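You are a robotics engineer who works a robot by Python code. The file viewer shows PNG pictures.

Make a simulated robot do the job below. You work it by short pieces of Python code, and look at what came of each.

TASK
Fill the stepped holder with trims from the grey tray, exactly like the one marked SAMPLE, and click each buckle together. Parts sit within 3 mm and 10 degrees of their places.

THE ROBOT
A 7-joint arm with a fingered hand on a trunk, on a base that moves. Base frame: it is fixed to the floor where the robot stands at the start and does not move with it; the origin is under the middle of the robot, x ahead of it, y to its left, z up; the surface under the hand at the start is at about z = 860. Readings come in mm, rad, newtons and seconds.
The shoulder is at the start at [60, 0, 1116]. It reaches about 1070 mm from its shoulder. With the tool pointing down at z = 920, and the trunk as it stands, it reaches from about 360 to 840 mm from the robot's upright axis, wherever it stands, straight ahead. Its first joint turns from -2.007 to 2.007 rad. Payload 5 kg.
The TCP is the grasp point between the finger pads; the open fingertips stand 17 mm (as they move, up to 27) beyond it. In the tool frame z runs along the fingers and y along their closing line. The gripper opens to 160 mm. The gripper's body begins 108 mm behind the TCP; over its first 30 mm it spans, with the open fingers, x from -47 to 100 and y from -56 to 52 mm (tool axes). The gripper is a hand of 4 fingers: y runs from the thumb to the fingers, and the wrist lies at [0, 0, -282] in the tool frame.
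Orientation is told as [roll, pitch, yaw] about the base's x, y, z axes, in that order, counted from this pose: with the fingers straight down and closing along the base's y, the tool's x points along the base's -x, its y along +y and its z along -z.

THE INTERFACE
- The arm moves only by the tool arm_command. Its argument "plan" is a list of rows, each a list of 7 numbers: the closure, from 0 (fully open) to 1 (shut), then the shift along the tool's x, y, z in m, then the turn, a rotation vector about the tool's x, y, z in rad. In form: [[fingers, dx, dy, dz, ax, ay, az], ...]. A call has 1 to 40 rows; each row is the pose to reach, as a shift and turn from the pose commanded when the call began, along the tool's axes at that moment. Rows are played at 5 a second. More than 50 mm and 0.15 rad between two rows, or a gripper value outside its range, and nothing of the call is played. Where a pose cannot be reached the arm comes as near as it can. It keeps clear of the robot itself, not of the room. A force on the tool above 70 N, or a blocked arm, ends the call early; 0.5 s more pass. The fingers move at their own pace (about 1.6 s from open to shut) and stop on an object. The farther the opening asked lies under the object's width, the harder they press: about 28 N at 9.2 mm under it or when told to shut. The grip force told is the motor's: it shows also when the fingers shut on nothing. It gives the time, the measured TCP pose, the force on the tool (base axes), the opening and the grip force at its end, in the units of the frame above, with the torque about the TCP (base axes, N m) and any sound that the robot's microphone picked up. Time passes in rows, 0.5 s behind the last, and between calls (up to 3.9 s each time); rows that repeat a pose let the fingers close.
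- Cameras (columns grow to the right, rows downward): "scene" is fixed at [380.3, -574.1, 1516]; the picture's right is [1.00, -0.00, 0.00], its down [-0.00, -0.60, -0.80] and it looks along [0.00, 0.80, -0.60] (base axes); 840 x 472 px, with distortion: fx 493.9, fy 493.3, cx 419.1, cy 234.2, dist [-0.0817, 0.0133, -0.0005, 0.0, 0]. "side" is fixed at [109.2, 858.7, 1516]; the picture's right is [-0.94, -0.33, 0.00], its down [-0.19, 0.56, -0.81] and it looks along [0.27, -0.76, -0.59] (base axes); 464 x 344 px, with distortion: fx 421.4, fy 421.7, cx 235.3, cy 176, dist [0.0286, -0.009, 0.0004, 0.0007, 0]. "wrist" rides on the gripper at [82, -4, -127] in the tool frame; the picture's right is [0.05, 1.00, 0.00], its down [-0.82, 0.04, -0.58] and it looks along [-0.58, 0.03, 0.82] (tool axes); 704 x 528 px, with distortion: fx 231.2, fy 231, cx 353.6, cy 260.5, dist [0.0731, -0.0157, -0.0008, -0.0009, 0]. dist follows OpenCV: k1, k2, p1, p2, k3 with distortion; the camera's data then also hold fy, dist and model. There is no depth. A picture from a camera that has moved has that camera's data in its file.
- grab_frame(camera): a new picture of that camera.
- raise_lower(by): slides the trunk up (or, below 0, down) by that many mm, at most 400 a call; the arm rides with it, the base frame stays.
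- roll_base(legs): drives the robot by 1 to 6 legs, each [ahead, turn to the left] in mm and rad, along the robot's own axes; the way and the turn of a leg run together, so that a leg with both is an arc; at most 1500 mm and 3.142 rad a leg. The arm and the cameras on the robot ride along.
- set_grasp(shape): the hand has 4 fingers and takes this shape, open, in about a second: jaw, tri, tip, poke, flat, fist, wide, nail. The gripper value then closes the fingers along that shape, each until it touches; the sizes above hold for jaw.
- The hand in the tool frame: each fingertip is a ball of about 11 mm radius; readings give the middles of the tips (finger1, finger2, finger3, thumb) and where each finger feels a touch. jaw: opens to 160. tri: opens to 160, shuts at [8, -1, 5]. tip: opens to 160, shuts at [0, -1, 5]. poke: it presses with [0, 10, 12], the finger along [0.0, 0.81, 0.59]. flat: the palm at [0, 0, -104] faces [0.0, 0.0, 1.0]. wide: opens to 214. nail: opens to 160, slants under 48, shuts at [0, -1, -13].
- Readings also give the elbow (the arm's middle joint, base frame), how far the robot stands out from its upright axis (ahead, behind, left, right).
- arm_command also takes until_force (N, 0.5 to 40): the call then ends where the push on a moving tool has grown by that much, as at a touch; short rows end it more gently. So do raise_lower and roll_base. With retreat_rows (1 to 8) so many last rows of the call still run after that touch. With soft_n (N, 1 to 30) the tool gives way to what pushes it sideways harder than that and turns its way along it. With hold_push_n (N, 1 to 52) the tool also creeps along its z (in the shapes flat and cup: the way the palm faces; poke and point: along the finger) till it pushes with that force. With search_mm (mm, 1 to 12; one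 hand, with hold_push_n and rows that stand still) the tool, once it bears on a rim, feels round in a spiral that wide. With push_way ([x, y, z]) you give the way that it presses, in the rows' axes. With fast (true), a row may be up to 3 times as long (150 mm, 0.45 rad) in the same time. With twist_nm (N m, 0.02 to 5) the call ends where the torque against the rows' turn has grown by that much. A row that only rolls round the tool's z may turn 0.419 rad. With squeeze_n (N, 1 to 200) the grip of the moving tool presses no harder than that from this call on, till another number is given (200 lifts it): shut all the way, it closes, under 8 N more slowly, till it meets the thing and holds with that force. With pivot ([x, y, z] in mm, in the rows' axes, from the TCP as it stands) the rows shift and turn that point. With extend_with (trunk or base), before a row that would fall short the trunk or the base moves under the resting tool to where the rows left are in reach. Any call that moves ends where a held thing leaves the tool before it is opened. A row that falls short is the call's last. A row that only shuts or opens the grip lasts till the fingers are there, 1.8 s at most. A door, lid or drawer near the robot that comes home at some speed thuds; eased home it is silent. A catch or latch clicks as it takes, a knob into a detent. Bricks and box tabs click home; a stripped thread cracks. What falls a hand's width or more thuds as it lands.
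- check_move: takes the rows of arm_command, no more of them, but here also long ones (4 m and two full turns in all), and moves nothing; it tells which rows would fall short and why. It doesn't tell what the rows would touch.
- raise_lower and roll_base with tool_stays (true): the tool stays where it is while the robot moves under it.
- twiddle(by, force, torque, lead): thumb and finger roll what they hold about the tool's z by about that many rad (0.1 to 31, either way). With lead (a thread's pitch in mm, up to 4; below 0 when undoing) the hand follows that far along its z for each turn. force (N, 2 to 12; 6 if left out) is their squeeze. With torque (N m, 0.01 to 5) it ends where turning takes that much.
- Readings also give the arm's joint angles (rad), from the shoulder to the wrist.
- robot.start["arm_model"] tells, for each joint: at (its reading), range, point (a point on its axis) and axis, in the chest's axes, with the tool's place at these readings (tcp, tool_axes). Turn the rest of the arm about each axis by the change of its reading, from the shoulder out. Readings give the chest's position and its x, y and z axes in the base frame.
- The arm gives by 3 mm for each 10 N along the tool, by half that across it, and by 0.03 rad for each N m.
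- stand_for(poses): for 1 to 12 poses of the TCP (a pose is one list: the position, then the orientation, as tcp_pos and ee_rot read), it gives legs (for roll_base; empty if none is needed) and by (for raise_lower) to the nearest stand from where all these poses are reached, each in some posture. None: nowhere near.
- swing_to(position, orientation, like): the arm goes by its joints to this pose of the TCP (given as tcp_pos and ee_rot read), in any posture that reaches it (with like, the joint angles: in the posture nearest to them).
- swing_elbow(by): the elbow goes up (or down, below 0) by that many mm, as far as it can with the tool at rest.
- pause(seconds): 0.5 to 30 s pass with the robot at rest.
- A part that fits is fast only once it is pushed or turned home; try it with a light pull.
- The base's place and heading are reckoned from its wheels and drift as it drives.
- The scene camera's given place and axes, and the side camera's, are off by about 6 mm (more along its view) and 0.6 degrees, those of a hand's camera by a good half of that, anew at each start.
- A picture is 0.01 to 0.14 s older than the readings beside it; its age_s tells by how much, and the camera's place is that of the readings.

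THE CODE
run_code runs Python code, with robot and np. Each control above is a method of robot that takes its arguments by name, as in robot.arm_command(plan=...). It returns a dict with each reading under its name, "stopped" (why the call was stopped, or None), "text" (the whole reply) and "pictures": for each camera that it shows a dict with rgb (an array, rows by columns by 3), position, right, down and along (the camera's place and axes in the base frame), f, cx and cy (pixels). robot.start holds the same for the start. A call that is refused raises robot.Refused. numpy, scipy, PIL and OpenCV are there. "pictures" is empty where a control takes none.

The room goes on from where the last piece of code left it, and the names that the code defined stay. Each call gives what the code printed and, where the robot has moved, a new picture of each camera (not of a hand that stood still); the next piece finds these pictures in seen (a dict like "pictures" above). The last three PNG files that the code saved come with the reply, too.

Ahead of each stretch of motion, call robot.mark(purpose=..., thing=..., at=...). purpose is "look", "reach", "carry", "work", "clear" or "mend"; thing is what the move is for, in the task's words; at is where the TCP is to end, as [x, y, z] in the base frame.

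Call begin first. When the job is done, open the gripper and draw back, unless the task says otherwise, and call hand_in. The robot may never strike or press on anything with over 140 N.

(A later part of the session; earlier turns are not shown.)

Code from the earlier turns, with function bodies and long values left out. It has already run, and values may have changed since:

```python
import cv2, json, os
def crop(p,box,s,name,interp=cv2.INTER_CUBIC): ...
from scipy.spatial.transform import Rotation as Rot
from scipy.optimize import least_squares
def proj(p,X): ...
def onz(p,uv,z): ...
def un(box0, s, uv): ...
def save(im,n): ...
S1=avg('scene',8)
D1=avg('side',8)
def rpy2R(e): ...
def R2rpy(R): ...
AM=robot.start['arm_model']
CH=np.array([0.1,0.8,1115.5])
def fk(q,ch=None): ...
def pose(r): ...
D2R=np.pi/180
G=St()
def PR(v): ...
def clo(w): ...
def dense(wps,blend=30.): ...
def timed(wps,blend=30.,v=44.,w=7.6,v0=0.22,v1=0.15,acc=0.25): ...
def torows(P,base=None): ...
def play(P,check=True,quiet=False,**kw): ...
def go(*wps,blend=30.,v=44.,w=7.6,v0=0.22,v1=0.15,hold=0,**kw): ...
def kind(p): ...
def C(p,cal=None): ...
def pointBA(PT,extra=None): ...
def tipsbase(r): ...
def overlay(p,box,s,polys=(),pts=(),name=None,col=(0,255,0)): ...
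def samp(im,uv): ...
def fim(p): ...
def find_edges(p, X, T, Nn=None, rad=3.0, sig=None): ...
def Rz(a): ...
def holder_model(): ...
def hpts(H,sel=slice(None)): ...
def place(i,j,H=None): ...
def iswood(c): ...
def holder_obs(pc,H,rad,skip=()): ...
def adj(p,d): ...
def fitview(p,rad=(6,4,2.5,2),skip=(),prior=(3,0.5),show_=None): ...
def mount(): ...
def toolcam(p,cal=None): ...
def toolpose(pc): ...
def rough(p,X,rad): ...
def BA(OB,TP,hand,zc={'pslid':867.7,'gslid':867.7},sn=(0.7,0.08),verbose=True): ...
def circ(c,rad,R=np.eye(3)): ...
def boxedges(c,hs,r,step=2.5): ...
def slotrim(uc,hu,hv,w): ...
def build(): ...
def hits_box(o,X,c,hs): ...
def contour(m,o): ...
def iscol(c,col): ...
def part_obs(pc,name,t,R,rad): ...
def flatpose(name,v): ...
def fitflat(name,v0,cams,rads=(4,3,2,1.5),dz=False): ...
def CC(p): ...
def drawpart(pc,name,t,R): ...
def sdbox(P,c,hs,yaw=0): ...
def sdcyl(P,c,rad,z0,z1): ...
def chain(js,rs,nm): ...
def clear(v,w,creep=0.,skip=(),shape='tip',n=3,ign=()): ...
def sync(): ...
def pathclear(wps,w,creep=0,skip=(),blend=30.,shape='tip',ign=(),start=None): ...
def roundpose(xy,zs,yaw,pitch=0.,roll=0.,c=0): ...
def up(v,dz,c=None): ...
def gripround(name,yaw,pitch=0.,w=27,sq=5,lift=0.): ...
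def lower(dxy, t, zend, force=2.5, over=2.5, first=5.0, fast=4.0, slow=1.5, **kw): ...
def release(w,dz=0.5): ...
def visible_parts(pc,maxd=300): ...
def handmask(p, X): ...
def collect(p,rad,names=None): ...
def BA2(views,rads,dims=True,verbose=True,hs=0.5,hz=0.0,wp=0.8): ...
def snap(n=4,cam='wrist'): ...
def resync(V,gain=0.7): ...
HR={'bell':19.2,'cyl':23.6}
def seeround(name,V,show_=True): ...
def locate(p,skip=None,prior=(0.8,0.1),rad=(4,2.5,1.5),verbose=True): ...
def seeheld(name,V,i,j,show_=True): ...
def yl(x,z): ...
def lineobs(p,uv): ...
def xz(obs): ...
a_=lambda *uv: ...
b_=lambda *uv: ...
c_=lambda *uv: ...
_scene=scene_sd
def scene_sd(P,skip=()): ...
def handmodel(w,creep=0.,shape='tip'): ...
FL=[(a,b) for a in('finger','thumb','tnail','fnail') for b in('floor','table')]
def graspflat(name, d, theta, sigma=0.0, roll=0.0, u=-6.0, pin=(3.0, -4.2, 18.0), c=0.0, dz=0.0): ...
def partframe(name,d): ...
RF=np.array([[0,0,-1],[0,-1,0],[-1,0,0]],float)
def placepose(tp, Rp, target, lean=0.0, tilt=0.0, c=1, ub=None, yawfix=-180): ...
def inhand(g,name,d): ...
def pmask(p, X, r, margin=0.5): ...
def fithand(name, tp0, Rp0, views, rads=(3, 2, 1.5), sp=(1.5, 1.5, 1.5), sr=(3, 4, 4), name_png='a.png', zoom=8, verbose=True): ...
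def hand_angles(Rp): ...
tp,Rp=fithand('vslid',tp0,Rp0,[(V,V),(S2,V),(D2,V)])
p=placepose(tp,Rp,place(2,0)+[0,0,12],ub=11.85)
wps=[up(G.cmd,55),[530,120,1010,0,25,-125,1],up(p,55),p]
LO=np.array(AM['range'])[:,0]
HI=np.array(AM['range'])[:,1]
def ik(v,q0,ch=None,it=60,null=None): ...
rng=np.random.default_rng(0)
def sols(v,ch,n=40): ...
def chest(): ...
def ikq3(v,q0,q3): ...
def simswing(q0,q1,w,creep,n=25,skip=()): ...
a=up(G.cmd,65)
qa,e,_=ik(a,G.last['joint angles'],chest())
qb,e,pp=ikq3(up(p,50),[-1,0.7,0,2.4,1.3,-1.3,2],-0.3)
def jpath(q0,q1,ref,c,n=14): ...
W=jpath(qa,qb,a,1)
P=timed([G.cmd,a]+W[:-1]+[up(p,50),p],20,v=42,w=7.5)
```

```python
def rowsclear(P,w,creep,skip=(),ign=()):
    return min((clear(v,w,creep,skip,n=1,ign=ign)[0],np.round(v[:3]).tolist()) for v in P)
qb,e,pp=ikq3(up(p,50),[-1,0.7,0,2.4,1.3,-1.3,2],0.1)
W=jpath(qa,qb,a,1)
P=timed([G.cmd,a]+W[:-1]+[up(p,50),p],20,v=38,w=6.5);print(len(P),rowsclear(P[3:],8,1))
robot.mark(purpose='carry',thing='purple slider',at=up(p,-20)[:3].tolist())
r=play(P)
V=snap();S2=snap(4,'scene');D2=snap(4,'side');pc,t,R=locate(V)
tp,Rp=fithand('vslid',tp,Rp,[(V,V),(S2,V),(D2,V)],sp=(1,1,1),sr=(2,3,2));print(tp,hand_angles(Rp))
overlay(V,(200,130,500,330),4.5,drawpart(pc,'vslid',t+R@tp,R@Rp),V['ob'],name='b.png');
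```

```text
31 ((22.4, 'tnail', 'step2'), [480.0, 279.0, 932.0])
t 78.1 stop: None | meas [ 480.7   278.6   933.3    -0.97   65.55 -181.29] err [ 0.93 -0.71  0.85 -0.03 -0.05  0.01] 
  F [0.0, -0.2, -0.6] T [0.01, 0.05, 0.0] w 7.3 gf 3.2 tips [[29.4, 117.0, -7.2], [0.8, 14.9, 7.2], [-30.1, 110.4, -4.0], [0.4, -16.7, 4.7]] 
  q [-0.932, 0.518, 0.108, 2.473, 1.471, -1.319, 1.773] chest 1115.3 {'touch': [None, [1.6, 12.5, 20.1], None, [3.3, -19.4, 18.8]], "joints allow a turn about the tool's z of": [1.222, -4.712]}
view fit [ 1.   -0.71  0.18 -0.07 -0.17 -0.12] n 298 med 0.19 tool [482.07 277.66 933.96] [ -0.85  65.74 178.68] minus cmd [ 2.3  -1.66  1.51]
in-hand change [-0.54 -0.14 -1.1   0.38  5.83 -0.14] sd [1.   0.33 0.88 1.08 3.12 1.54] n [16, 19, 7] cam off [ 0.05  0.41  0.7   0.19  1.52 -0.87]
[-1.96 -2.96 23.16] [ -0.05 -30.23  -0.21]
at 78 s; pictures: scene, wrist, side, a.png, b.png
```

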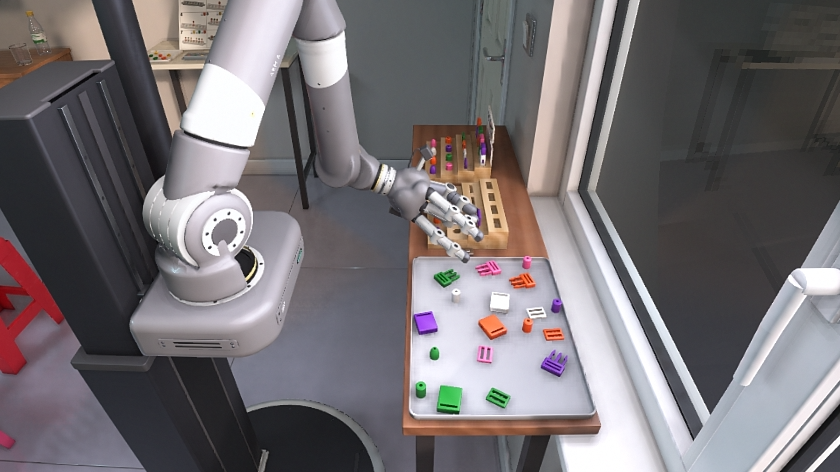

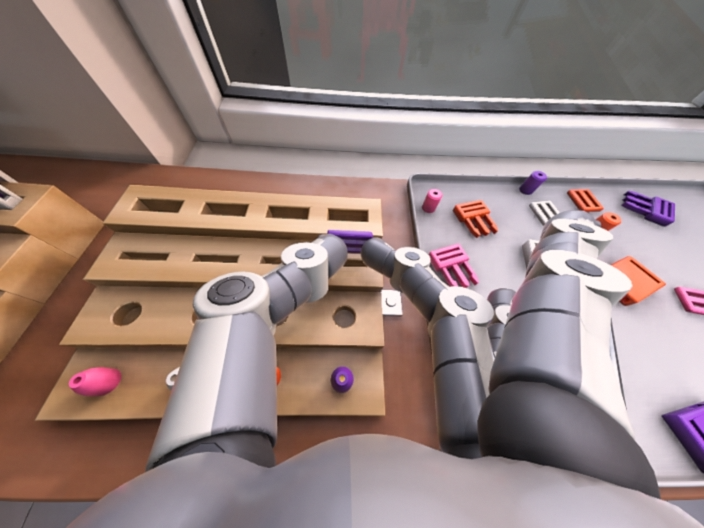

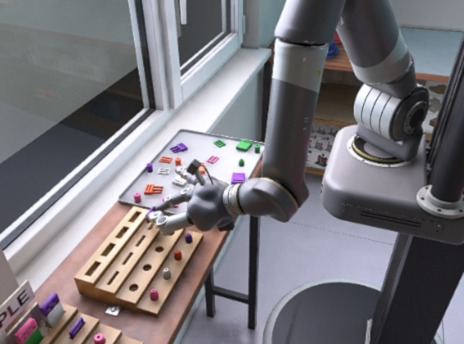

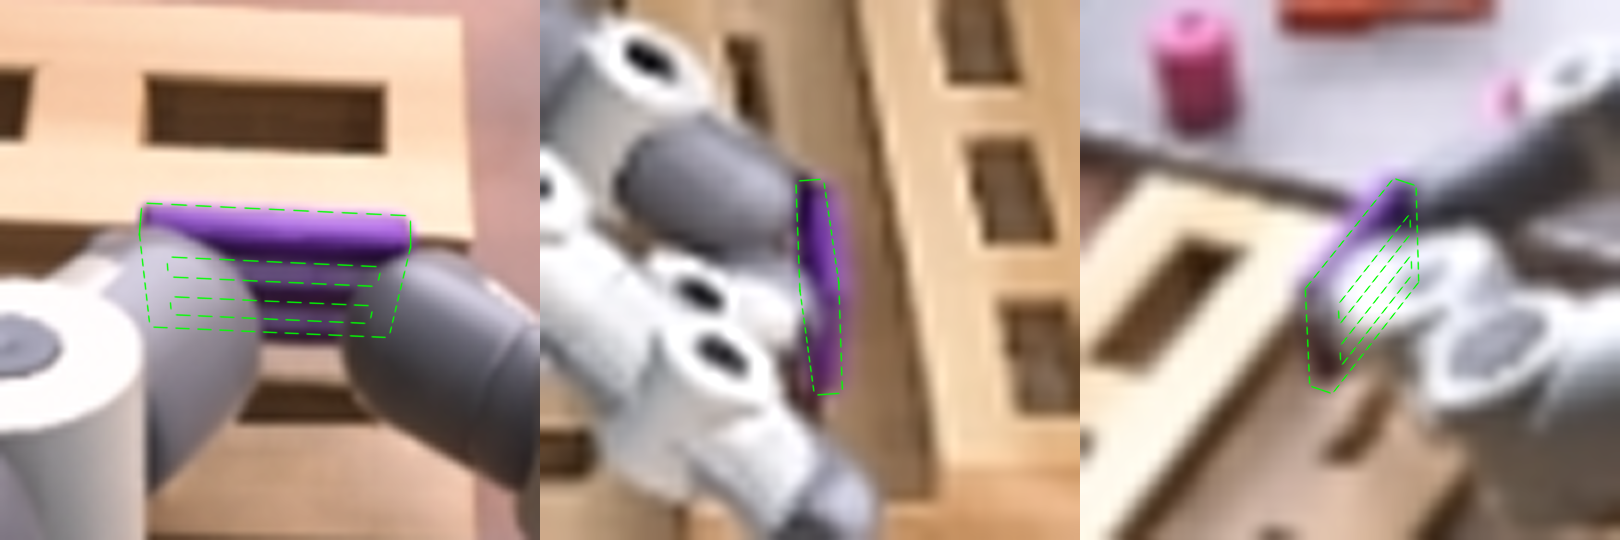

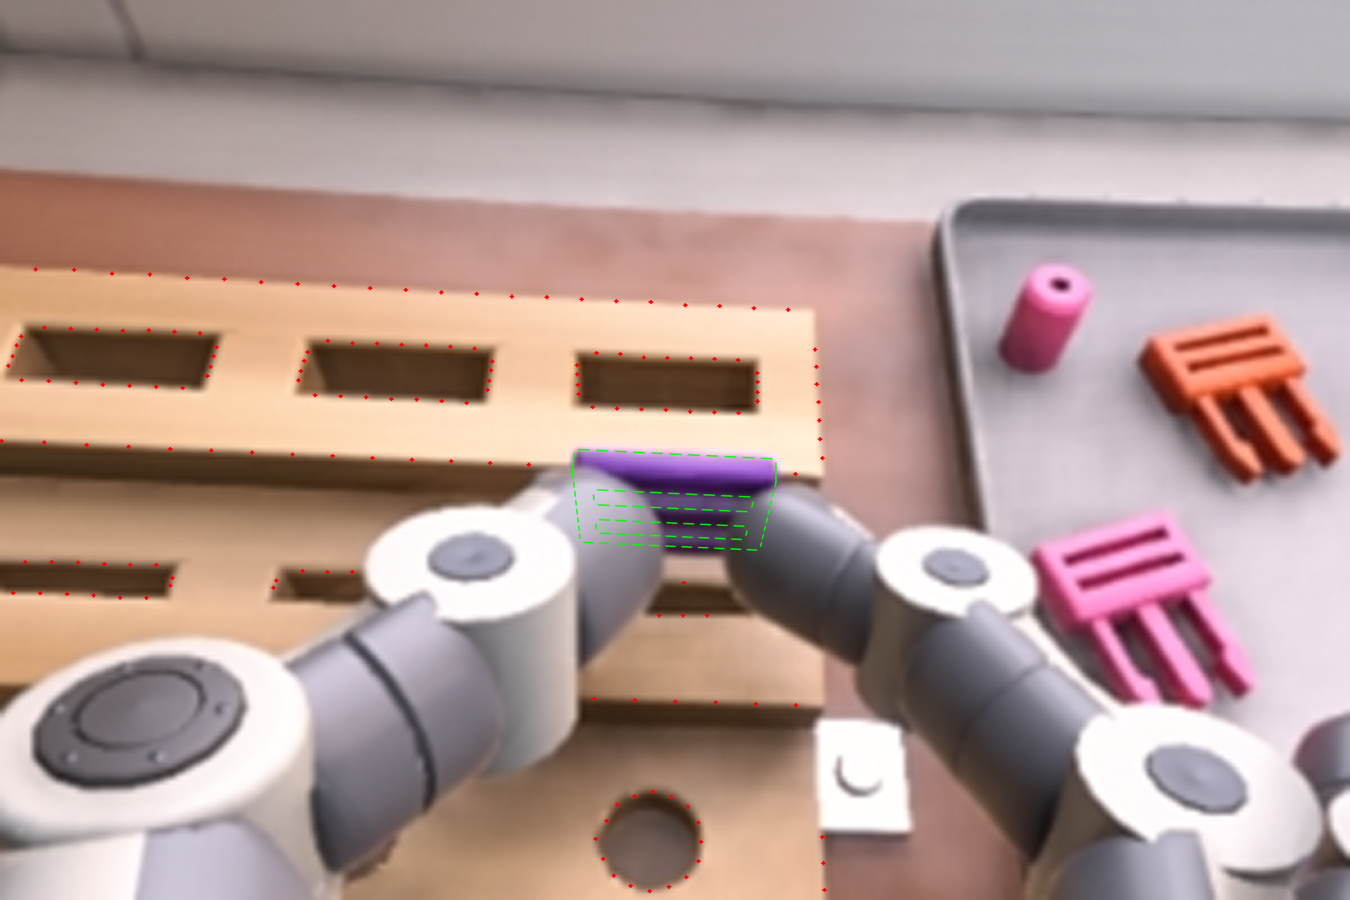

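```python
def retie(p,prior=(4,0.3)):
    # fixed camera: refit on the holder (and keep)
    fim(p);p.pop('d',None);k=kind(p)
    for rd in(2.5,1.5,1.5):
        sel,uv,n=holder_obs(C(p),G.H,rd,[]);X=hpts(G.H,sel);c0=G.cal[k].copy()
        ob=[]
        for nm in G.P:
            if nm in('wsock','wslid') and k=='side':continue
            t,R=flatpose(nm,G.P[nm]);Xp,uvp,np_=part_obs(C(p),nm,t,R,rd);ob.append((Xp@R.T+t,uvp,np_))
        X=np.vstack([X]+[o[0] for o in ob]);uv=np.vstack([uv]+[o[1] for o in ob]);n=np.vstack([n]+[o[2] for o in ob])
        f=lambda c:np.r_[((proj(C(p,{k:c}),X)-uv)*n).sum(1)/0.4,c[:3]/5,c[3:]/0.5]
        s_=least_squares(f,c0,loss='cauchy');G.cal[k]=s_.x
    print(k,G.cal[k],len(X),np.median(np.abs(s_.fun))*0.4)
retie(S1);retie(D1)
def show3(name,tp,Rp,V,S,D,png='a.png',extra=None,zoom=6):
    t,R=toolpose(CC(V));t,R=t+R@tp,R@Rp;ims=[]
    for p in(V,S,D):
        pc=CC(p);uv=proj(pc,t);h=(45 if kind(p)=='wrist' else 20);z=zoom*45/h
        L=drawpart(pc,name,t,R)+([proj(pc,e) for e in extra] if extra else [])
        ims.append(cv2.resize(overlay(p,(uv[0]-h,uv[1]-h,uv[0]+h,uv[1]+h),z,L),(90*zoom,)*2))
    save(np.hstack(ims),png);return t,R
def rect(i,j):
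    a,b=(G.H[10],G.H[9]) if i==2 else (G.H[12],G.H[11]);return place(i,j)+np.array([[a,b,0],[a,-b,0],[-a,-b,0],[-a,b,0],[a,b,0]])@Rz(G.H[3]).T
_,tp,Rp=G.held
tw,Rw=show3('vslid',tp,Rp,V,S2,D2,extra=[rect(2,0),rect(2,2),rect(3,0)])
print('bottom',tw+Rw@[11.85,0,0],'slit',place(2,0),Rot.from_matrix(Rw@RF.T).as_rotvec()/D2R)
```

```text
scene [ 0.97  1.59  2.46 -0.    0.32  0.22] 1258 0.17840843876451173
side [ 4.19  4.42 -7.5  -0.21  0.08 -0.49] 835 0.14534911915617432
bottom [501.33 280.34 910.28] slit [498.96 282.05 896.73] [-0.04 -0.14 -0.24]
at 78 s; pictures: a.png
```

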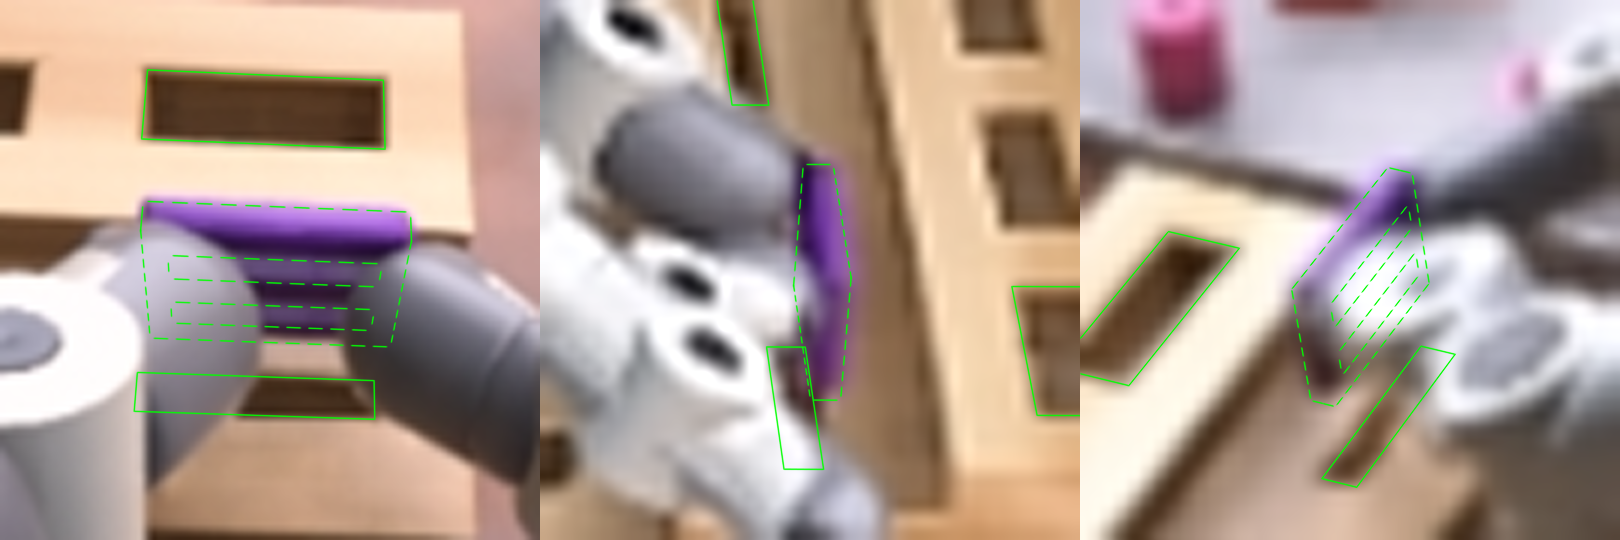

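```python
b=G.cmd.copy();b[:2]+=[-2.5,1.7]
r=play([up(0.5*(b+G.cmd),-3),up(b,-7),up(b,-10.5),up(b,-11.5)])
V=snap();S2=snap(4,'scene');D2=snap(4,'side');pc,t,R=locate(V)
tw,Rw=show3('vslid',tp,Rp,V,S2,D2,extra=[rect(2,0),rect(2,2),rect(3,0)])
print('bottom',tw+Rw@[11.85,0,0],'slit',place(2,0),Rot.from_matrix(Rw@RF.T).as_rotvec()/D2R)
```

```text
t 79.1 stop: None | meas [ 477.4   279.9   921.4    -0.86   65.55 -181.12] err [ 0.13 -1.11  0.45  0.09 -0.05  0.18] 
  F [-0.8, -0.2, -1.5] T [0.02, -0.01, 0.02] w 7.3 gf 2.6 tips [[29.4, 117.0, -7.2], [0.8, 14.9, 7.2], [-30.1, 110.4, -4.0], [0.4, -16.7, 4.7]] 
  q [-0.946, 0.555, 0.106, 2.466, 1.477, -1.339, 1.806] chest 1115.3 {'touch': [None, [1.5, 13.5, 18.6], None, [3.9, -19.3, 18.7]], "joints allow a turn about the tool's z of": [1.047, -4.712]}
view fit [ 0.85 -0.44  1.15 -0.07 -0.15 -0.14] n 313 med 0.19 tool [478.51 279.68 922.77] [ -0.75  65.68 178.77] minus cmd [ 1.24 -1.33  1.82]
bottom [497.74 282.35 899.08] slit [498.96 282.05 896.73] [-0.08 -0.08 -0.24]
at 79 s; pictures: scene, wrist, side, a.png
```

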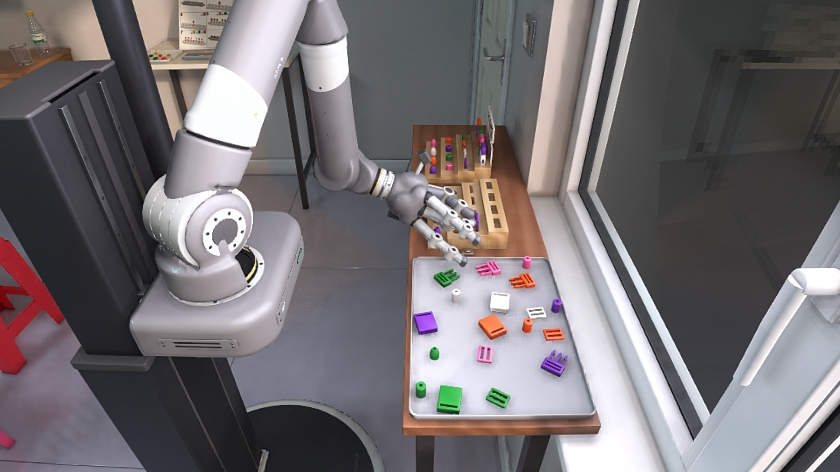

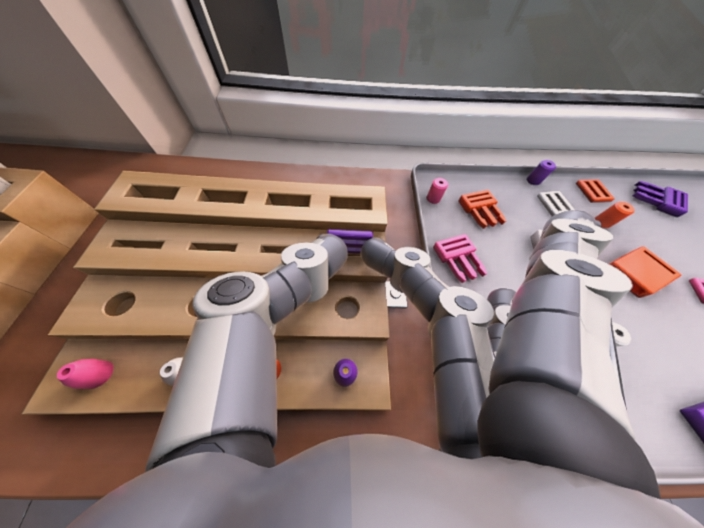

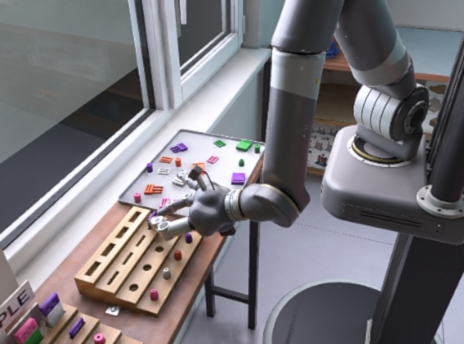

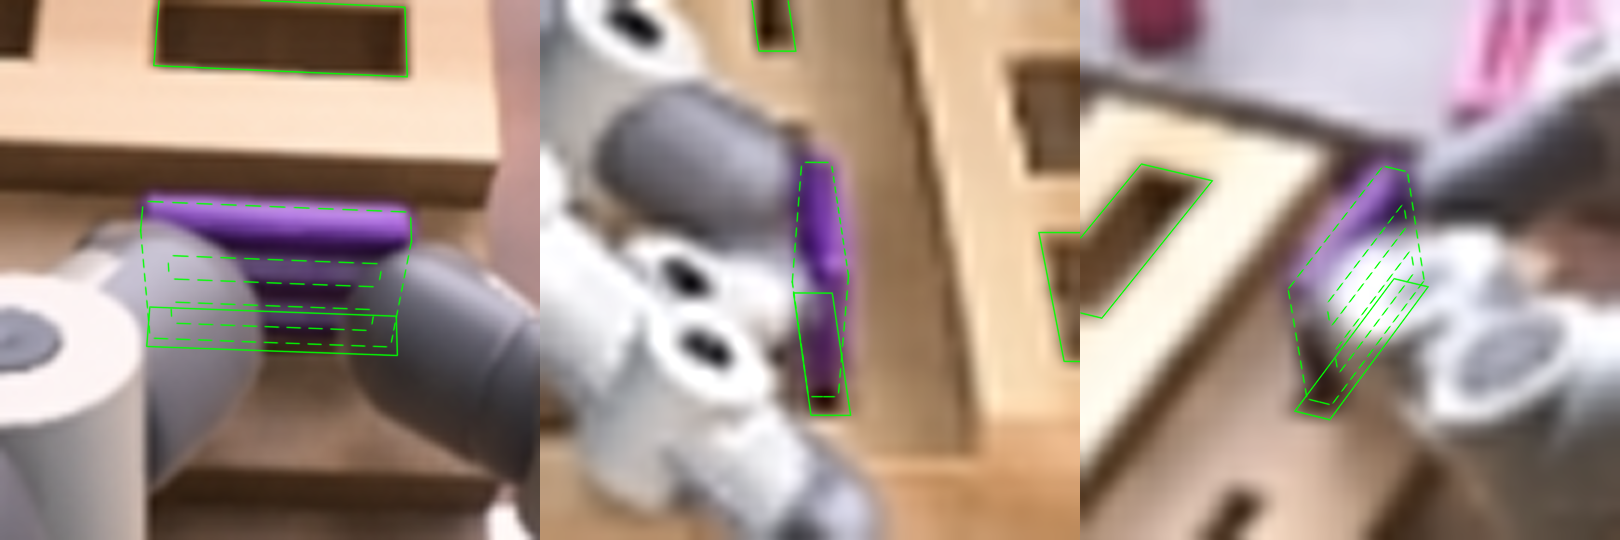

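```python
Va=V
b=G.cmd.copy();b[:2]+=[0.2,-0.2]
r=play([up(b,-z) for z in(1.5,3,4.5,6,7.5,9,10)],until_force=2.0)
V=snap();S2=snap(4,'scene');D2=snap(4,'side');pc,t,R=locate(V)
tw,Rw=show3('vslid',tp,Rp,V,S2,D2,extra=[rect(2,0),rect(2,2),rect(3,0)])
print('bottom',tw+Rw@[11.85,0,0],'slit',place(2,0),Rot.from_matrix(Rw@RF.T).as_rotvec()/D2R)
```

```text
t 80.7 stop: None | meas [ 479.    280.9   911.6    -0.86   65.66 -181.12] err [1.53 0.09 0.65 0.09 0.06 0.18] 
  F [-0.6, -1.7, 0.7] T [-0.01, 0.0, -0.04] w 7.3 gf 3.4 tips [[29.4, 117.0, -7.2], [0.8, 14.9, 7.2], [-30.1, 110.4, -4.0], [0.1, -16.3, 4.5]] 
  q [-0.949, 0.59, 0.101, 2.457, 1.47, -1.354, 1.836] chest 1115.3 {'touch': [None, [2.5, 13.5, 19.2], None, [0.9, -18.6, 19.6]], "joints allow a turn about the tool's z of": [1.047, -4.887]}
view fit [ 0.08 -0.74  0.46 -0.06 -0.1  -0.13] n 323 med 0.22 tool [479.21 280.21 912.75] [ -0.77  65.69 178.76] minus cmd [ 1.75 -0.6   1.81]
bottom [498.45 282.89 889.06] slit [498.96 282.05 896.73] [-0.08 -0.09 -0.24]
at 81 s; pictures: scene, wrist, side, a.png
```

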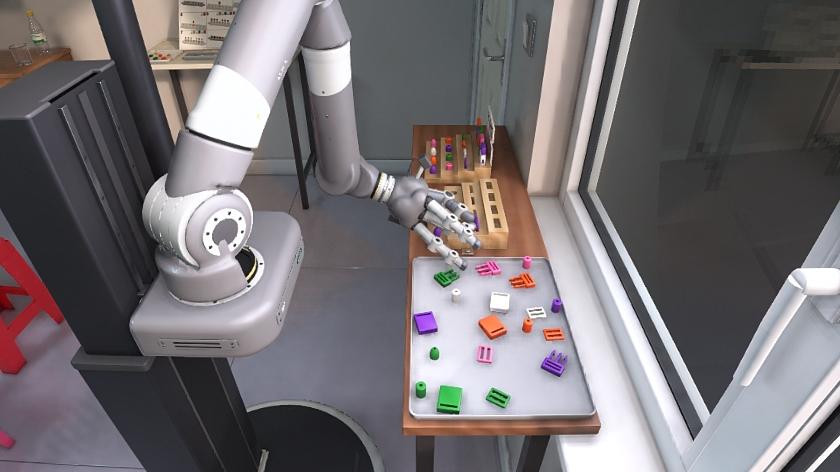

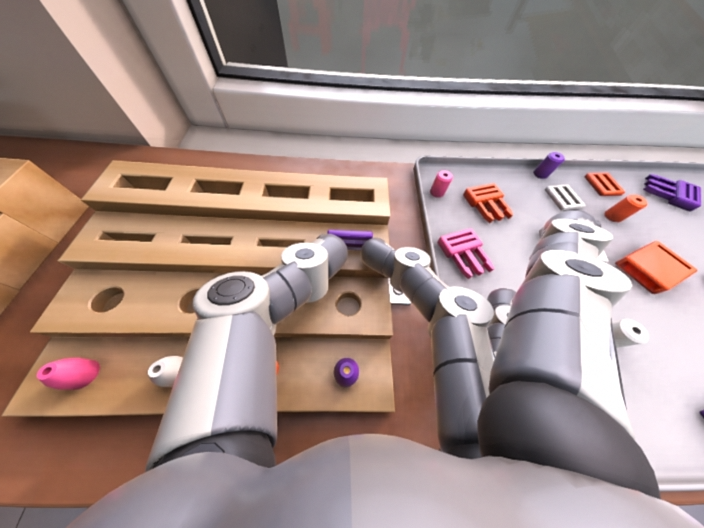

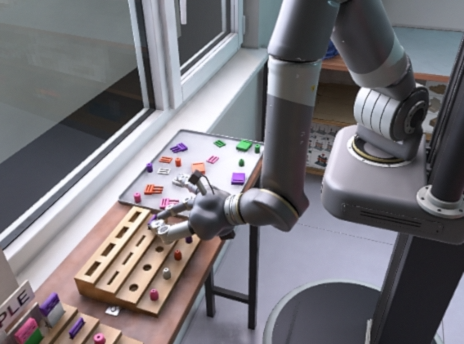

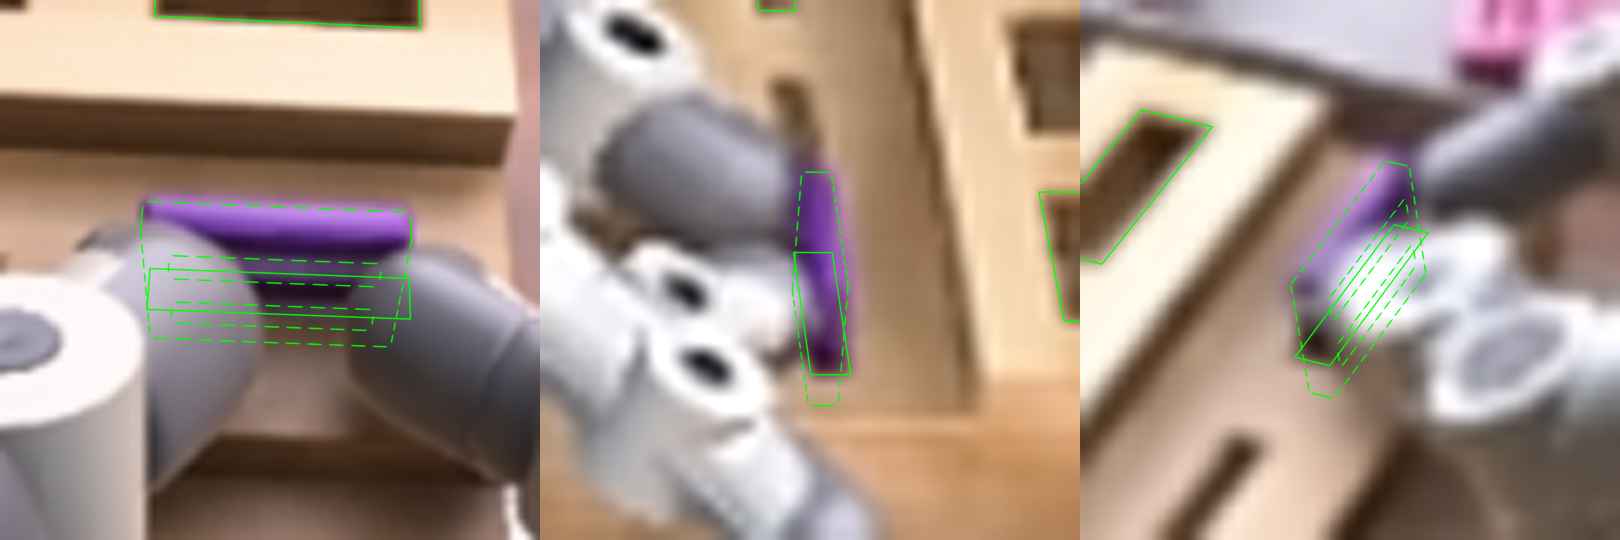

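```python
def handmodel(w,creep=0.,shape='tip'):
    k=w-10;parts=[]
    parts+=[chain([(0,w/2+10.3,6.4),(0,33+k*.52,-14),(0,49.6+k*.33,-51),(0,35,-100)],[10.8,11.3,13,15],'finger'),
        chain([(0,-w/2-13,4.1),(0,-28.8-k*.4,-20),(0,-53.6-k*.28,-52),(0,-40,-100)],[12.2,13.5,16,17],'thumb'),
        ([np.array((x,-w/2-15.8,18.6)) for x in(-5.5,0,5.5)],[0.8]*3,['tnail']*3),([np.array((x,w/2+8.6,18.2)) for x in(-4.7,0,4.7)],[0.8]*3,['fnail']*3)]
    for sx,nm in((30,'idle+'),(-30,'idle-')):
        a=np.array([(sx,124.5,-15),(sx,103,-38.5),(sx,77.6,-68),(sx,35,-100)]);b=np.array([(sx,100,2),(sx,89,-25.5),(sx,71.4,-61.4),(sx,35,-100)]);c=a+(b-a)*creep
        parts.append(chain(list(c),[11,11.5,13,15],nm));d=(c[0]-c[1])/np.linalg.norm(c[0]-c[1]);e=c[0]+d*10.5+np.array([0,d[2],-d[1]])*7.5
        parts.append(([e+[x,0,0] for x in(-5,5)],[0.8]*2,[nm]*2))
    B=[(x,y,z) for x in(-25,0,25) for y in(-30,0,30) for z in(-128,-150)];parts.append(([np.array(b) for b in B],[27]*len(B),['palm']*len(B)))
    B=[(86,y,z) for y in(-16,-4,8) for z in(-124,-138)]+[(60,-4,-135),(-55,0,-130)];parts.append(([np.array(b) for b in B],[16]*len(B),['cam']*len(B)))
    B=[(0,0,z) for z in(-180,-210,-245,-282)];parts.append(([np.array(b) for b in B],[42,45,52,62],['wrist']*4))
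    return np.array(sum([p[0] for p in parts],[]),float),np.array(sum([p[1] for p in parts],[]),float),sum([p[2] for p in parts],[])
def pmask(p,X,r,margin=0.5):
    pc=CC(p);t,R=pose(r);f=r['fingertips'];w=f[1][1]-f[3][1]-23.3;creep=np.clip((124-f[0][1])/24,0,1)
    P,rd,nm=handmodel(w,creep);nm=np.array(nm);P=P.copy();rd=rd.copy();dy=(f[1][1]+f[3][1])/2+1.35
    P[np.isin(nm,['finger','thumb']),1]+=dy;rd[nm=='finger']-=1.5;rd[nm=='thumb']-=1.0;P[np.isin(nm,['finger','thumb']),2]-=1
    keep=~np.isin(nm,['tnail','fnail']+(['cam','wrist'] if kind(p)=='wrist' else []));P=P[keep];rd=rd[keep]
    if kind(p)=='wrist': t,R=toolpose(pc)
    P=P@R.T+t-pc['position'];v=X-pc['position'];L=np.linalg.norm(v,axis=1);v=v/L[:,None]
    s_=v@P.T;dd=np.sqrt(np.maximum((P**2).sum(1)[None]-s_**2,0))
    return ((dd<rd[None]+margin)&(s_>0)&(s_<L[:,None])).any(1)
G.placed['vslid']=(2,0)
# sample's place
q=G.views[-1]
for p_,uv in[(G.views[15],(632,144.5))]: pass
vv=[p for p in G.views if abs(p['cmd'][2]-1010)<1][0];print('sample corner',onz(CC(vv),un((330,100),3.5,(1100,163)),874),onz(CC(vv),un((330,100),3.5,(1083,423)),897.7),onz(CC(vv),un((330,100),3.5,(1200,272)),893.3))
for k in('vcyl','ocyl','pcyl','gcyl'):
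    print(k,G.Rr[k])
    res=[]
    for yaw in range(-270,91,15):
        g=up(roundpose(G.Rr[k],G.floor,yaw,0),5);res.append((yaw,min(clear(g,27,0,[k],n=1)[0],clear(g,12,0.3,[k],n=1)[0])))
    print('  ',[(a,b[0]) for a,b in res if b[0]>3])
for j in(2,3):
    for yaw in(0,15,-180,-165,-195):
        for pit in(0,10,20):
            pt=-pit if yaw>-90 else pit
            g=up(roundpose(place(1,j),place(1,j)[2]-6,yaw,pt),5);print(j,yaw,pt,min(clear(g,12,0.55,n=1)[0],clear(g,21,0.3,n=1)[0],clear(g,21,0,n=1)[0]),end=' | ')
        print()
```

```text
sample corner [389.15 526.89 874.  ] [453.48 557.03 897.7 ] [409.74 555.53 893.3 ]
vcyl [626.84  66.56]
   [(-180, 4.7)]
ocyl [565.69  18.72]
   [(-240, 5.3), (-180, 3.9), (-165, 5.5), (-150, 5.5), (-135, 5.5), (-120, 4.6), (-105, 3.4), (-90, 3.3), (-75, 3.1), (-60, 5.5), (-45, 4.7), (0, 4.8), (15, 5.5), (30, 5.5), (45, 4.0)]
pcyl [593.61 189.49]
   [(-270, 5.5), (-255, 3.4), (-105, 4.0), (-90, 5.5), (-75, 3.8), (90, 5.5)]
gcyl [ 380.7  -115.08]
   [(-180, 5.5), (0, 5.5)]
2 0 0 (-0.5, 'tnail', 'step1') | 2 0 -10 (-0.8, 'tnail', 'step1') | 2 0 -20 (-1.0, 'tnail', 'step1') | 
2 15 0 (-0.5, 'tnail', 'step1') | 2 15 -10 (-0.8, 'tnail', 'step1') | 2 15 -20 (-1.0, 'tnail', 'step1') | 
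2 -180 0 (-1.5, 'idle+', 'Hvslid') | 2 -180 10 (-0.8, 'tnail', 'step1') | 2 -180 20 (-3.8, 'idle-', 'Hvbell') | 
2 -165 0 (-5.8, 'idle+', 'step3') | 2 -165 10 (-0.8, 'tnail', 'step1') | 2 -165 20 (-1.0, 'tnail', 'step1') | 
2 -195 0 (-0.5, 'tnail', 'step1') | 2 -195 10 (-0.8, 'tnail', 'step1') | 2 -195 20 (-1.0, 'tnail', 'step1') | 
3 0 0 (-6.5, 'idle-', 'Spart2') | 3 0 -10 (-2.4, 'idle-', 'Spart2') | 3 0 -20 (-4.3, 'idle+', 'Spart0') | 
3 15 0 (-0.5, 'tnail', 'step1') | 3 15 -10 (-0.8, 'tnail', 'step1') | 3 15 -20 (-3.8, 'idle+', 'Spart0') | 
3 -180 0 (-0.5, 'tnail', 'step1') | 3 -180 10 (-0.8, 'tnail', 'step1') | 3 -180 20 (-3.8, 'idle-', 'Hobell') | 
3 -165 0 (-5.8, 'idle+', 'step3') | 3 -165 10 (-0.8, 'tnail', 'step1') | 3 -165 20 (-1.0, 'tnail', 'step1') | 
3 -195 0 (-0.5, 'tnail', 'step1') | 3 -195 10 (-0.8, 'tnail', 'step1') | 3 -195 20 (-1.0, 'tnail', 'step1') |
at 81 s; pictures: none, as the robot has not moved
```

```python
def scene_sd(P,skip=()):
    o=_scene(P,skip);A=np.array
    o['window']=np.minimum(np.minimum(788-P[:,0],sdbox(P,A([800,0,830]),A([64,2000,51]))),np.minimum(sdbox(P,A([800,0,860]),A([37,2000,48])),P[:,2]-831))
    for i in range(4):
        c=place(i,1.5)
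        o['Sstep%d'%i]=sdbox(P,A([c[0]-4.5,634,c[2]-30]),A([22,109,30]))
        o['Spart%d'%i]=sdbox(P,A([c[0]-4.5,634,c[2]]),A([(8,8,3,6)[i],(87,87,95,96)[i],(20,13,14,50)[i]]))
    for k,(i,j) in G.placed.items():
        if i<2: c=place(i,j);o['H'+k]=sdcyl(P,c,7.6,c[2],c[2]+(19.5,12.6)[i])
    for k,v in G.Rr.items(): o[k]=sdcyl(P,v,7.6,G.floor,G.floor+HR[k[1:]])
    return {k:v for k,v in o.items() if k not in skip}
def graspflat(name,d,theta,sigma=0.,roll=0.,u=-6.,pin=(3.0,-3.0,18.5),c=0.,dz=0.):
    v=G.P[name];e=np.array([np.cos(d*D2R),np.sin(d*D2R),0]);ang=np.array([roll,-theta,d+sigma]);R=rpy2R(ang*D2R);o=R@pin
    low=min([(R@[x,-24,19.3])[2] for x in(-6,6)]+[(R@[x,19,18.9])[2] for x in(-5,5)])
    return np.array([v[0]+u*e[0]-o[0],v[1]+u*e[1]-o[1],G.floor-low+dz,*ang,c])
sv=(dict(G.placed),dict(G.Rr))
G.placed.update(vcyl=(1,2),ocyl=(1,3));del G.Rr['vcyl'],G.Rr['ocyl']
NS=[(a,'step2') for a in('tnail','fnail')]
for k,j,ds in(('wslid',1,(99,-81)),('oslid',2,(94.5,-85.5)),('gslid',3,(58.3,-121.7))):
    for d in ds:
        for th in(28,34):
            g=graspflat(k,d,th,dz=0.8);print(k,d,th,'pick',clear(g,21,0,[k],ign=FL,n=2),clear(g,8,0.1,[k],ign=FL,n=1))
    for th in(24,30,34):
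        g=graspflat(k,ds[0],th,dz=0.8)
        for tilt in(0,-5):
            p=placepose(*inhand(g,k,ds[0]),place(2,j)-[0,0,5],tilt=tilt,ub=11.85);print('    place',th,tilt,clear(p,8,0.6,n=2,ign=NS),clear(p,17,0.3,n=1,ign=NS))
G.placed,G.Rr=sv
```

```text
wslid 99 28 pick [(8.8, 'idle+', 'floor'), (10.0, 'idle+', 'pslid')] [(7.3, 'idle+', 'floor')]
wslid 99 34 pick [(4.8, 'idle+', 'floor'), (6.3, 'idle+', 'pslid')] [(3.4, 'idle+', 'floor')]
wslid -81 28 pick [(13.1, 'finger', 'rim'), (13.6, 'idle+', 'window')] [(15.7, 'idle+', 'window')]
wslid -81 34 pick [(12.8, 'finger', 'rim'), (12.8, 'thumb', 'wsock')] [(15.9, 'idle+', 'window')]
    place 24 0 [(3.8, 'thumb', 'step2'), (8.4, 'idle-', 'rim')] [(3.8, 'thumb', 'step2')]
    place 24 -5 [(2.5, 'thumb', 'step2'), (11.7, 'finger', 'Hvslid')] [(2.1, 'thumb', 'step2')]
    place 30 0 [(5.3, 'thumb', 'step2'), (10.1, 'finger', 'Hvslid')] [(5.3, 'thumb', 'step2')]
    place 30 -5 [(3.9, 'thumb', 'step2'), (12.1, 'finger', 'Hvslid')] [(3.6, 'thumb', 'step2')]
    place 34 0 [(6.2, 'thumb', 'step2'), (10.1, 'finger', 'Hvslid')] [(6.2, 'thumb', 'step2')]
    place 34 -5 [(4.9, 'thumb', 'step2'), (12.3, 'finger', 'Hvslid')] [(4.5, 'thumb', 'step2')]
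oslid 94.5 28 pick [(-1.4, 'thumb', 'rim'), (3.9, 'idle+', 'pslid')] [(2.4, 'idle+', 'pslid')]
oslid 94.5 34 pick [(-1.7, 'thumb', 'rim'), (-0.1, 'idle+', 'pslid')] [(-1.5, 'idle+', 'pslid')]
oslid -85.5 28 pick [(-7.4, 'idle+', 'window'), (-2.7, 'finger', 'rim')] [(-6.4, 'idle+', 'window')]
oslid -85.5 34 pick [(-9.0, 'idle+', 'window'), (-2.8, 'finger', 'rim')] [(-8.5, 'idle+', 'window')]
    place 24 0 [(-7.5, 'idle-', 'step1'), (3.0, 'idle-', 'step2')] [(-5.4, 'idle-', 'step1')]
    place 24 -5 [(2.3, 'idle-', 'step1'), (2.5, 'thumb', 'step2')] [(2.1, 'thumb', 'step2')]
    place 30 0 [(-3.8, 'idle-', 'step1'), (5.2, 'idle-', 'step2')] [(-1.2, 'idle-', 'step1')]
    place 30 -5 [(3.9, 'thumb', 'step2'), (6.1, 'idle-', 'step1')] [(3.6, 'thumb', 'step2')]
    place 34 0 [(-1.2, 'idle-', 'step1'), (6.2, 'thumb', 'step2')] [(1.7, 'idle-', 'step1')]
    place 34 -5 [(4.9, 'thumb', 'step2'), (8.7, 'idle-', 'step1')] [(4.5, 'thumb', 'step2')]
gslid 58.3 28 pick [(-2.3, 'idle+', 'gcyl'), (0.3, 'idle+', 'rim')] [(-4.3, 'idle+', 'gcyl')]
gslid 58.3 34 pick [(-6.7, 'idle+', 'gcyl'), (-3.8, 'idle+', 'rim')] [(-8.5, 'idle+', 'gcyl')]
gslid -121.7 28 pick [(0.8, 'idle+', 'rim'), (8.8, 'idle+', 'floor')] [(-0.4, 'idle+', 'rim')]
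gslid -121.7 34 pick [(-2.3, 'idle+', 'rim'), (4.8, 'idle+', 'floor')] [(-3.2, 'idle+', 'rim')]
    place 24 0 [(-7.5, 'idle-', 'step1'), (3.0, 'idle-', 'step2')] [(-5.4, 'idle-', 'step1')]
    place 24 -5 [(2.3, 'idle-', 'step1'), (2.5, 'thumb', 'step2')] [(2.1, 'thumb', 'step2')]
    place 30 0 [(-3.8, 'idle-', 'step1'), (5.2, 'idle-', 'step2')] [(-1.2, 'idle-', 'step1')]
    place 30 -5 [(3.9, 'thumb', 'step2'), (6.1, 'idle-', 'step1')] [(3.6, 'thumb', 'step2')]
    place 34 0 [(-1.2, 'idle-', 'step1'), (6.2, 'thumb', 'step2')] [(1.7, 'idle-', 'step1')]
    place 34 -5 [(4.9, 'thumb', 'step2'), (8.7, 'idle-', 'step1')] [(4.5, 'thumb', 'step2')]
at 81 s; pictures: none, as the robot has not moved
```

```python
def qnow(): return np.array(G.last['joint angles'])
def seedq(v,branch,q3):
    best=None
    for q7 in(-2.5,-1.2,0,1.2,2.5):
        q0=[-np.arctan2(v[1],v[0]-60)+q3*0.6,0.45,q3,2.1,1.3 if branch==1 else -0.4,-1.3 if branch==1 else 0.9,q7]
        q,e,pp=ikq3(v,q0,q3)
        if e<1e-3 and (q[5]<0)==(branch==1) and np.all(q>LO+0.04) and np.all(q<HI-0.03):
            if best is None or abs(q[6]-G.last['joint angles'][6])<abs(best[6]-G.last['joint angles'][6]): best=q
    return best
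def travel(pre,post,branch,w,creep,skip=(),q3s=(0.1,0.35,-0.15,0.6,-0.4),v=42,wv=7.3,bumps=(0,30,60),minclear=14,verbose=True,blend=22):
    # pre: waypoints out of the start; post: waypoints into the goal; between them the orientation follows a joint line
    qa=qnow()
    for x in dense([G.cmd]+pre)[::25].tolist()+[pre[-1]]: qa,e,_=ik(x,qa,chest())
    cands=[]
    for q3 in q3s:
        qb=seedq(post[0],branch,q3)
        if qb is None: continue
        W=np.array(jpath(qa,qb,pre[-1],pre[-1][6]));s_=np.linspace(0,1,len(W)+1)[1:];W[:,6]=pre[-1][6]+(post[0][6]-pre[-1][6])*s_
        dy=360*np.round((W[-1,5]-post[0][5])/360);po=[np.array(x)+[0,0,0,0,0,dy,0] for x in post]
        if np.abs(W[-1,3:6]-po[0][3:6]).max()>3: continue
        lin=np.array(pre[-1][:3])[None]*(1-s_[:,None])+np.array(post[0][:3])[None]*s_[:,None]
        for straight in(1,0.5,0):
          for bump in bumps:
            W2=W.copy();W2[:,:3]=W[:,:3]*(1-straight)+lin*straight;W2[:,2]+=bump*np.sin(np.pi*s_)
            cl=min(clear(x,w,creep,skip,n=1)[0] for x in W2[:-1])
            if cl[0]>=minclear:
                cands.append((-straight+bump/100+abs(q3-qa[2])*0.3,q3,straight,bump,cl,list(W2[:-1]),po));break
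    for sc,q3,st,bump,cl,W2,po in sorted(cands,key=lambda c:c[0]):
        P=timed([G.cmd]+pre+W2+po,blend,v=v,w=wv)
        rows=torows(P[np.unique(np.linspace(0,len(P)-1,min(40,len(P))).round().astype(int))])
        if 'every row is in reach' in robot.check_move(plan=rows)['text']:
            if verbose: print('travel q3',q3,'straight',st,'bump',bump,cl,'rows',len(P))
            return P
    raise RuntimeError('no path %d'%len(cands))
def back(v,d,dz,c=None):
    v=up(v,dz,c);v[0]-=d;return v
robot.mark(purpose='clear',thing='purple slider',at=back(G.cmd,15,50)[:3].tolist())
r=play([up(G.cmd,0,clo(19))]*2+[back(G.cmd,2,0.5,clo(19))],quiet=True)
g=up(roundpose(G.Rr['vcyl'],G.floor,-180,0,c=clo(26)),7)
P=travel([back(G.cmd,8,15),back(G.cmd,10,60,clo(22))],[up(g,75),up(g,26)],2,24,0.2)
robot.mark(purpose='reach',thing='purple cord lock',at=g[:3].tolist())
r=play(P);V=snap();print(resync(V));seeround('vcyl',V)
S2=snap(4,'scene');crop(S2,(415,170,525,260),8,'b.png')
```

```text
travel q3 -0.4 straight 1 bump 0 (41.7, 'idle-', 'ocyl') rows 16
t 86.9 stop: None | meas [ 628.4    64.5   918.     -0.17   -0.23 -179.68] err [ 1.86 -0.56  0.87 -0.17 -0.23  0.32] 
  F [0.8, 0.4, 0.0] T [0.0, 0.03, 0.0] w 25.6 gf 0.1 tips [[29.5, 123.6, -15.3], [-0.3, 22.7, 6.4], [-29.9, 125.0, -14.6], [0.1, -25.7, 4.4]] 
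  q [0.36, 0.668, 0.641, 1.686, -0.77, 1.112, 1.723] chest 1116.3 {"joints allow a turn about the tool's z of": [3.316, -4.887]}
[1.04 0.03 0.49]
vcyl seen [626.78  66.71 887.83] off [-0.45 -0.01 -0.21] moved [-0.06  0.15]
at 87 s; pictures: scene, wrist, side, a.png, b.png
```

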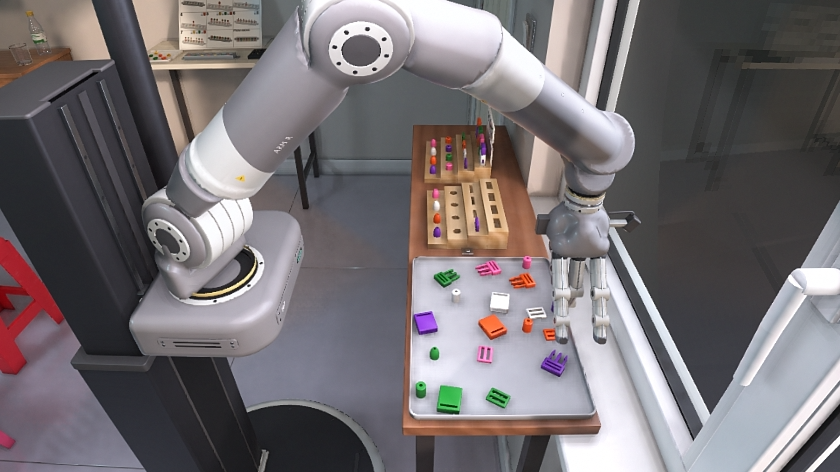

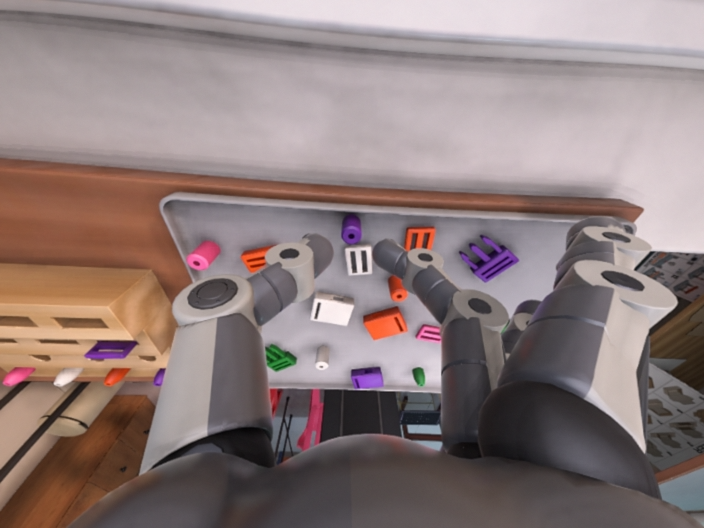

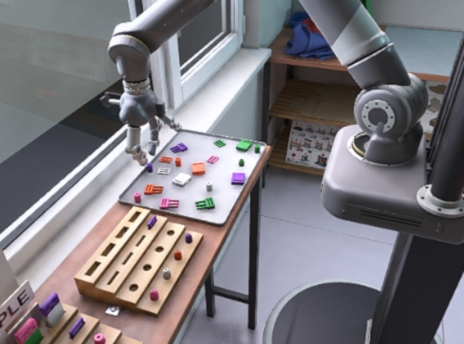

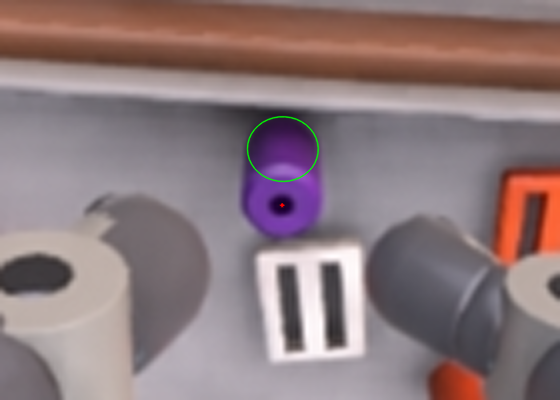

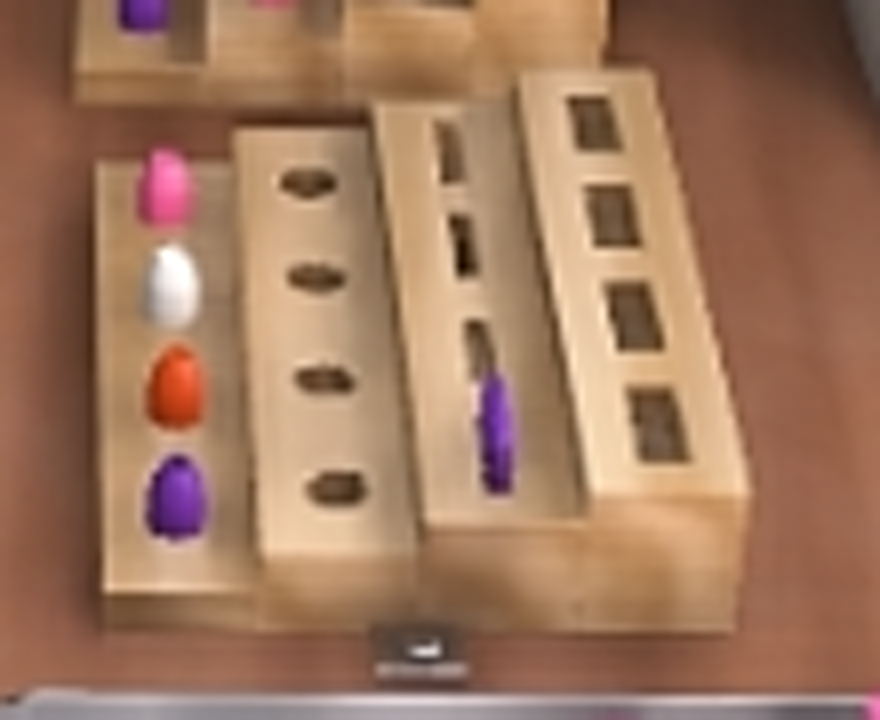

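```python
def gripround(name,yaw,pitch=0.,w=27,sq=5,lift=0.):
    g=up(roundpose(G.Rr[name],G.floor,yaw,pitch,c=clo(w)),lift)
    P=timed([G.cmd,g],v=16);P=np.vstack([P,up(g,0,1)])
    r=play(P,squeeze_n=sq);G.gz=0.4*G.cmd[2]+0.6*r['tcp_pos'][2]-G.floor
    tch=r.get('touch') or [None]*4
    return tch[1] is not None and tch[3] is not None and 11<tch[1][1]-tch[3][1]<18
NS1=[(a,'step1') for a in('tnail','fnail')]
for yaw in(-180,-188,-195):
    p=up(roundpose(place(1,2),place(1,2)[2]-6,yaw,0,c=1),7);print(yaw,clear(p,12,0.6,n=2,ign=NS1),clear(p,21,0.2,n=1,ign=NS1))
robot.mark(purpose='reach',thing='purple cord lock',at=[*G.Rr['vcyl'],891])
if gripround('vcyl',-180,0,w=26,sq=3,lift=7):
    del G.Rr['vcyl']
    p=up(roundpose(place(1,2),place(1,2)[2],-193,0,c=1),7);wps=[up(G.cmd,75),up(p,50),up(p,12)]
    print(pathclear(wps,11,0.6,blend=35,ign=FL))
    robot.mark(purpose='carry',thing='purple cord lock',at=up(p,-7)[:3].tolist())
    r=go(*wps,blend=35);V=snap();dxy,t=seeheld('vcyl',V,1,2);print(dxy)
```

```text
-180 [(-1.5, 'idle+', 'Hvslid'), (3.4, 'idle+', 'step2')] [(1.0, 'idle+', 'Hvslid')]
-188 [(3.7, 'finger', 'step1'), (4.9, 'idle+', 'step2')] [(3.7, 'finger', 'step1')]
-195 [(3.7, 'finger', 'step1'), (5.4, 'thumb', 'step2')] [(3.7, 'finger', 'step1')]
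t 89.5 stop: None | meas [ 626.1    64.1   892.9    -0.11    0.   -179.74] err [ 0.07 -1.09  1.77 -0.11  0.    0.26] 
  F [-0.2, -1.4, 0.3] T [0.01, -0.03, -0.04] w 9.7 gf 3.3 tips [[29.6, 115.7, -7.6], [0.4, 15.4, 6.7], [-29.4, 117.2, -9.3], [0.3, -18.7, 4.6]] 
  q [0.344, 0.698, 0.618, 1.709, -0.775, 1.047, 1.761] chest 1116.3 {'touch': [None, [0.4, 7.2, 7.3], None, [0.3, -8.6, 4.2]], "joints allow a turn about the tool's z of": [3.142, -4.887]}
((6.2, 'tnail', 'rim'), [626.0, 65.0, 891.0, 0.0, 0.0, -180.0])
t 92.8 stop: None | meas [ 456.4   383.7   925.6    -0.29   -0.29 -192.81] err [-0.21 -0.88  1.29 -0.29 -0.29  0.19] 
  F [-0.9, 0.3, 0.1] T [0.02, 0.05, 0.01] w 9.6 gf 3.4 tips [[30.1, 110.7, -4.5], [0.4, 15.4, 6.7], [-30.4, 110.9, -4.6], [0.3, -18.7, 4.6]] 
  q [-0.251, 0.62, 0.679, 1.758, -0.759, 1.089, 2.623] chest 1115.6 {'touch': [None, [1.1, 7.1, 6.3], None, [-0.4, -8.8, 5.9]], "joints allow a turn about the tool's z of": [2.443, -5.76]}
view fit [ 0.17 -0.39  0.12  0.   -0.18 -0.06] n 347 med 0.28 tool [456.6  383.56 924.6 ] [ -0.28  -0.1  167.07] minus cmd [-0.01 -1.02  0.3 ]
top [457.6  383.46 920.24] touch mid [457.13 384.34 918.51] target [457.24 385.97 885.41]
[-0.36  2.51]
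at 93 s; pictures: scene, wrist, side, a.png
```

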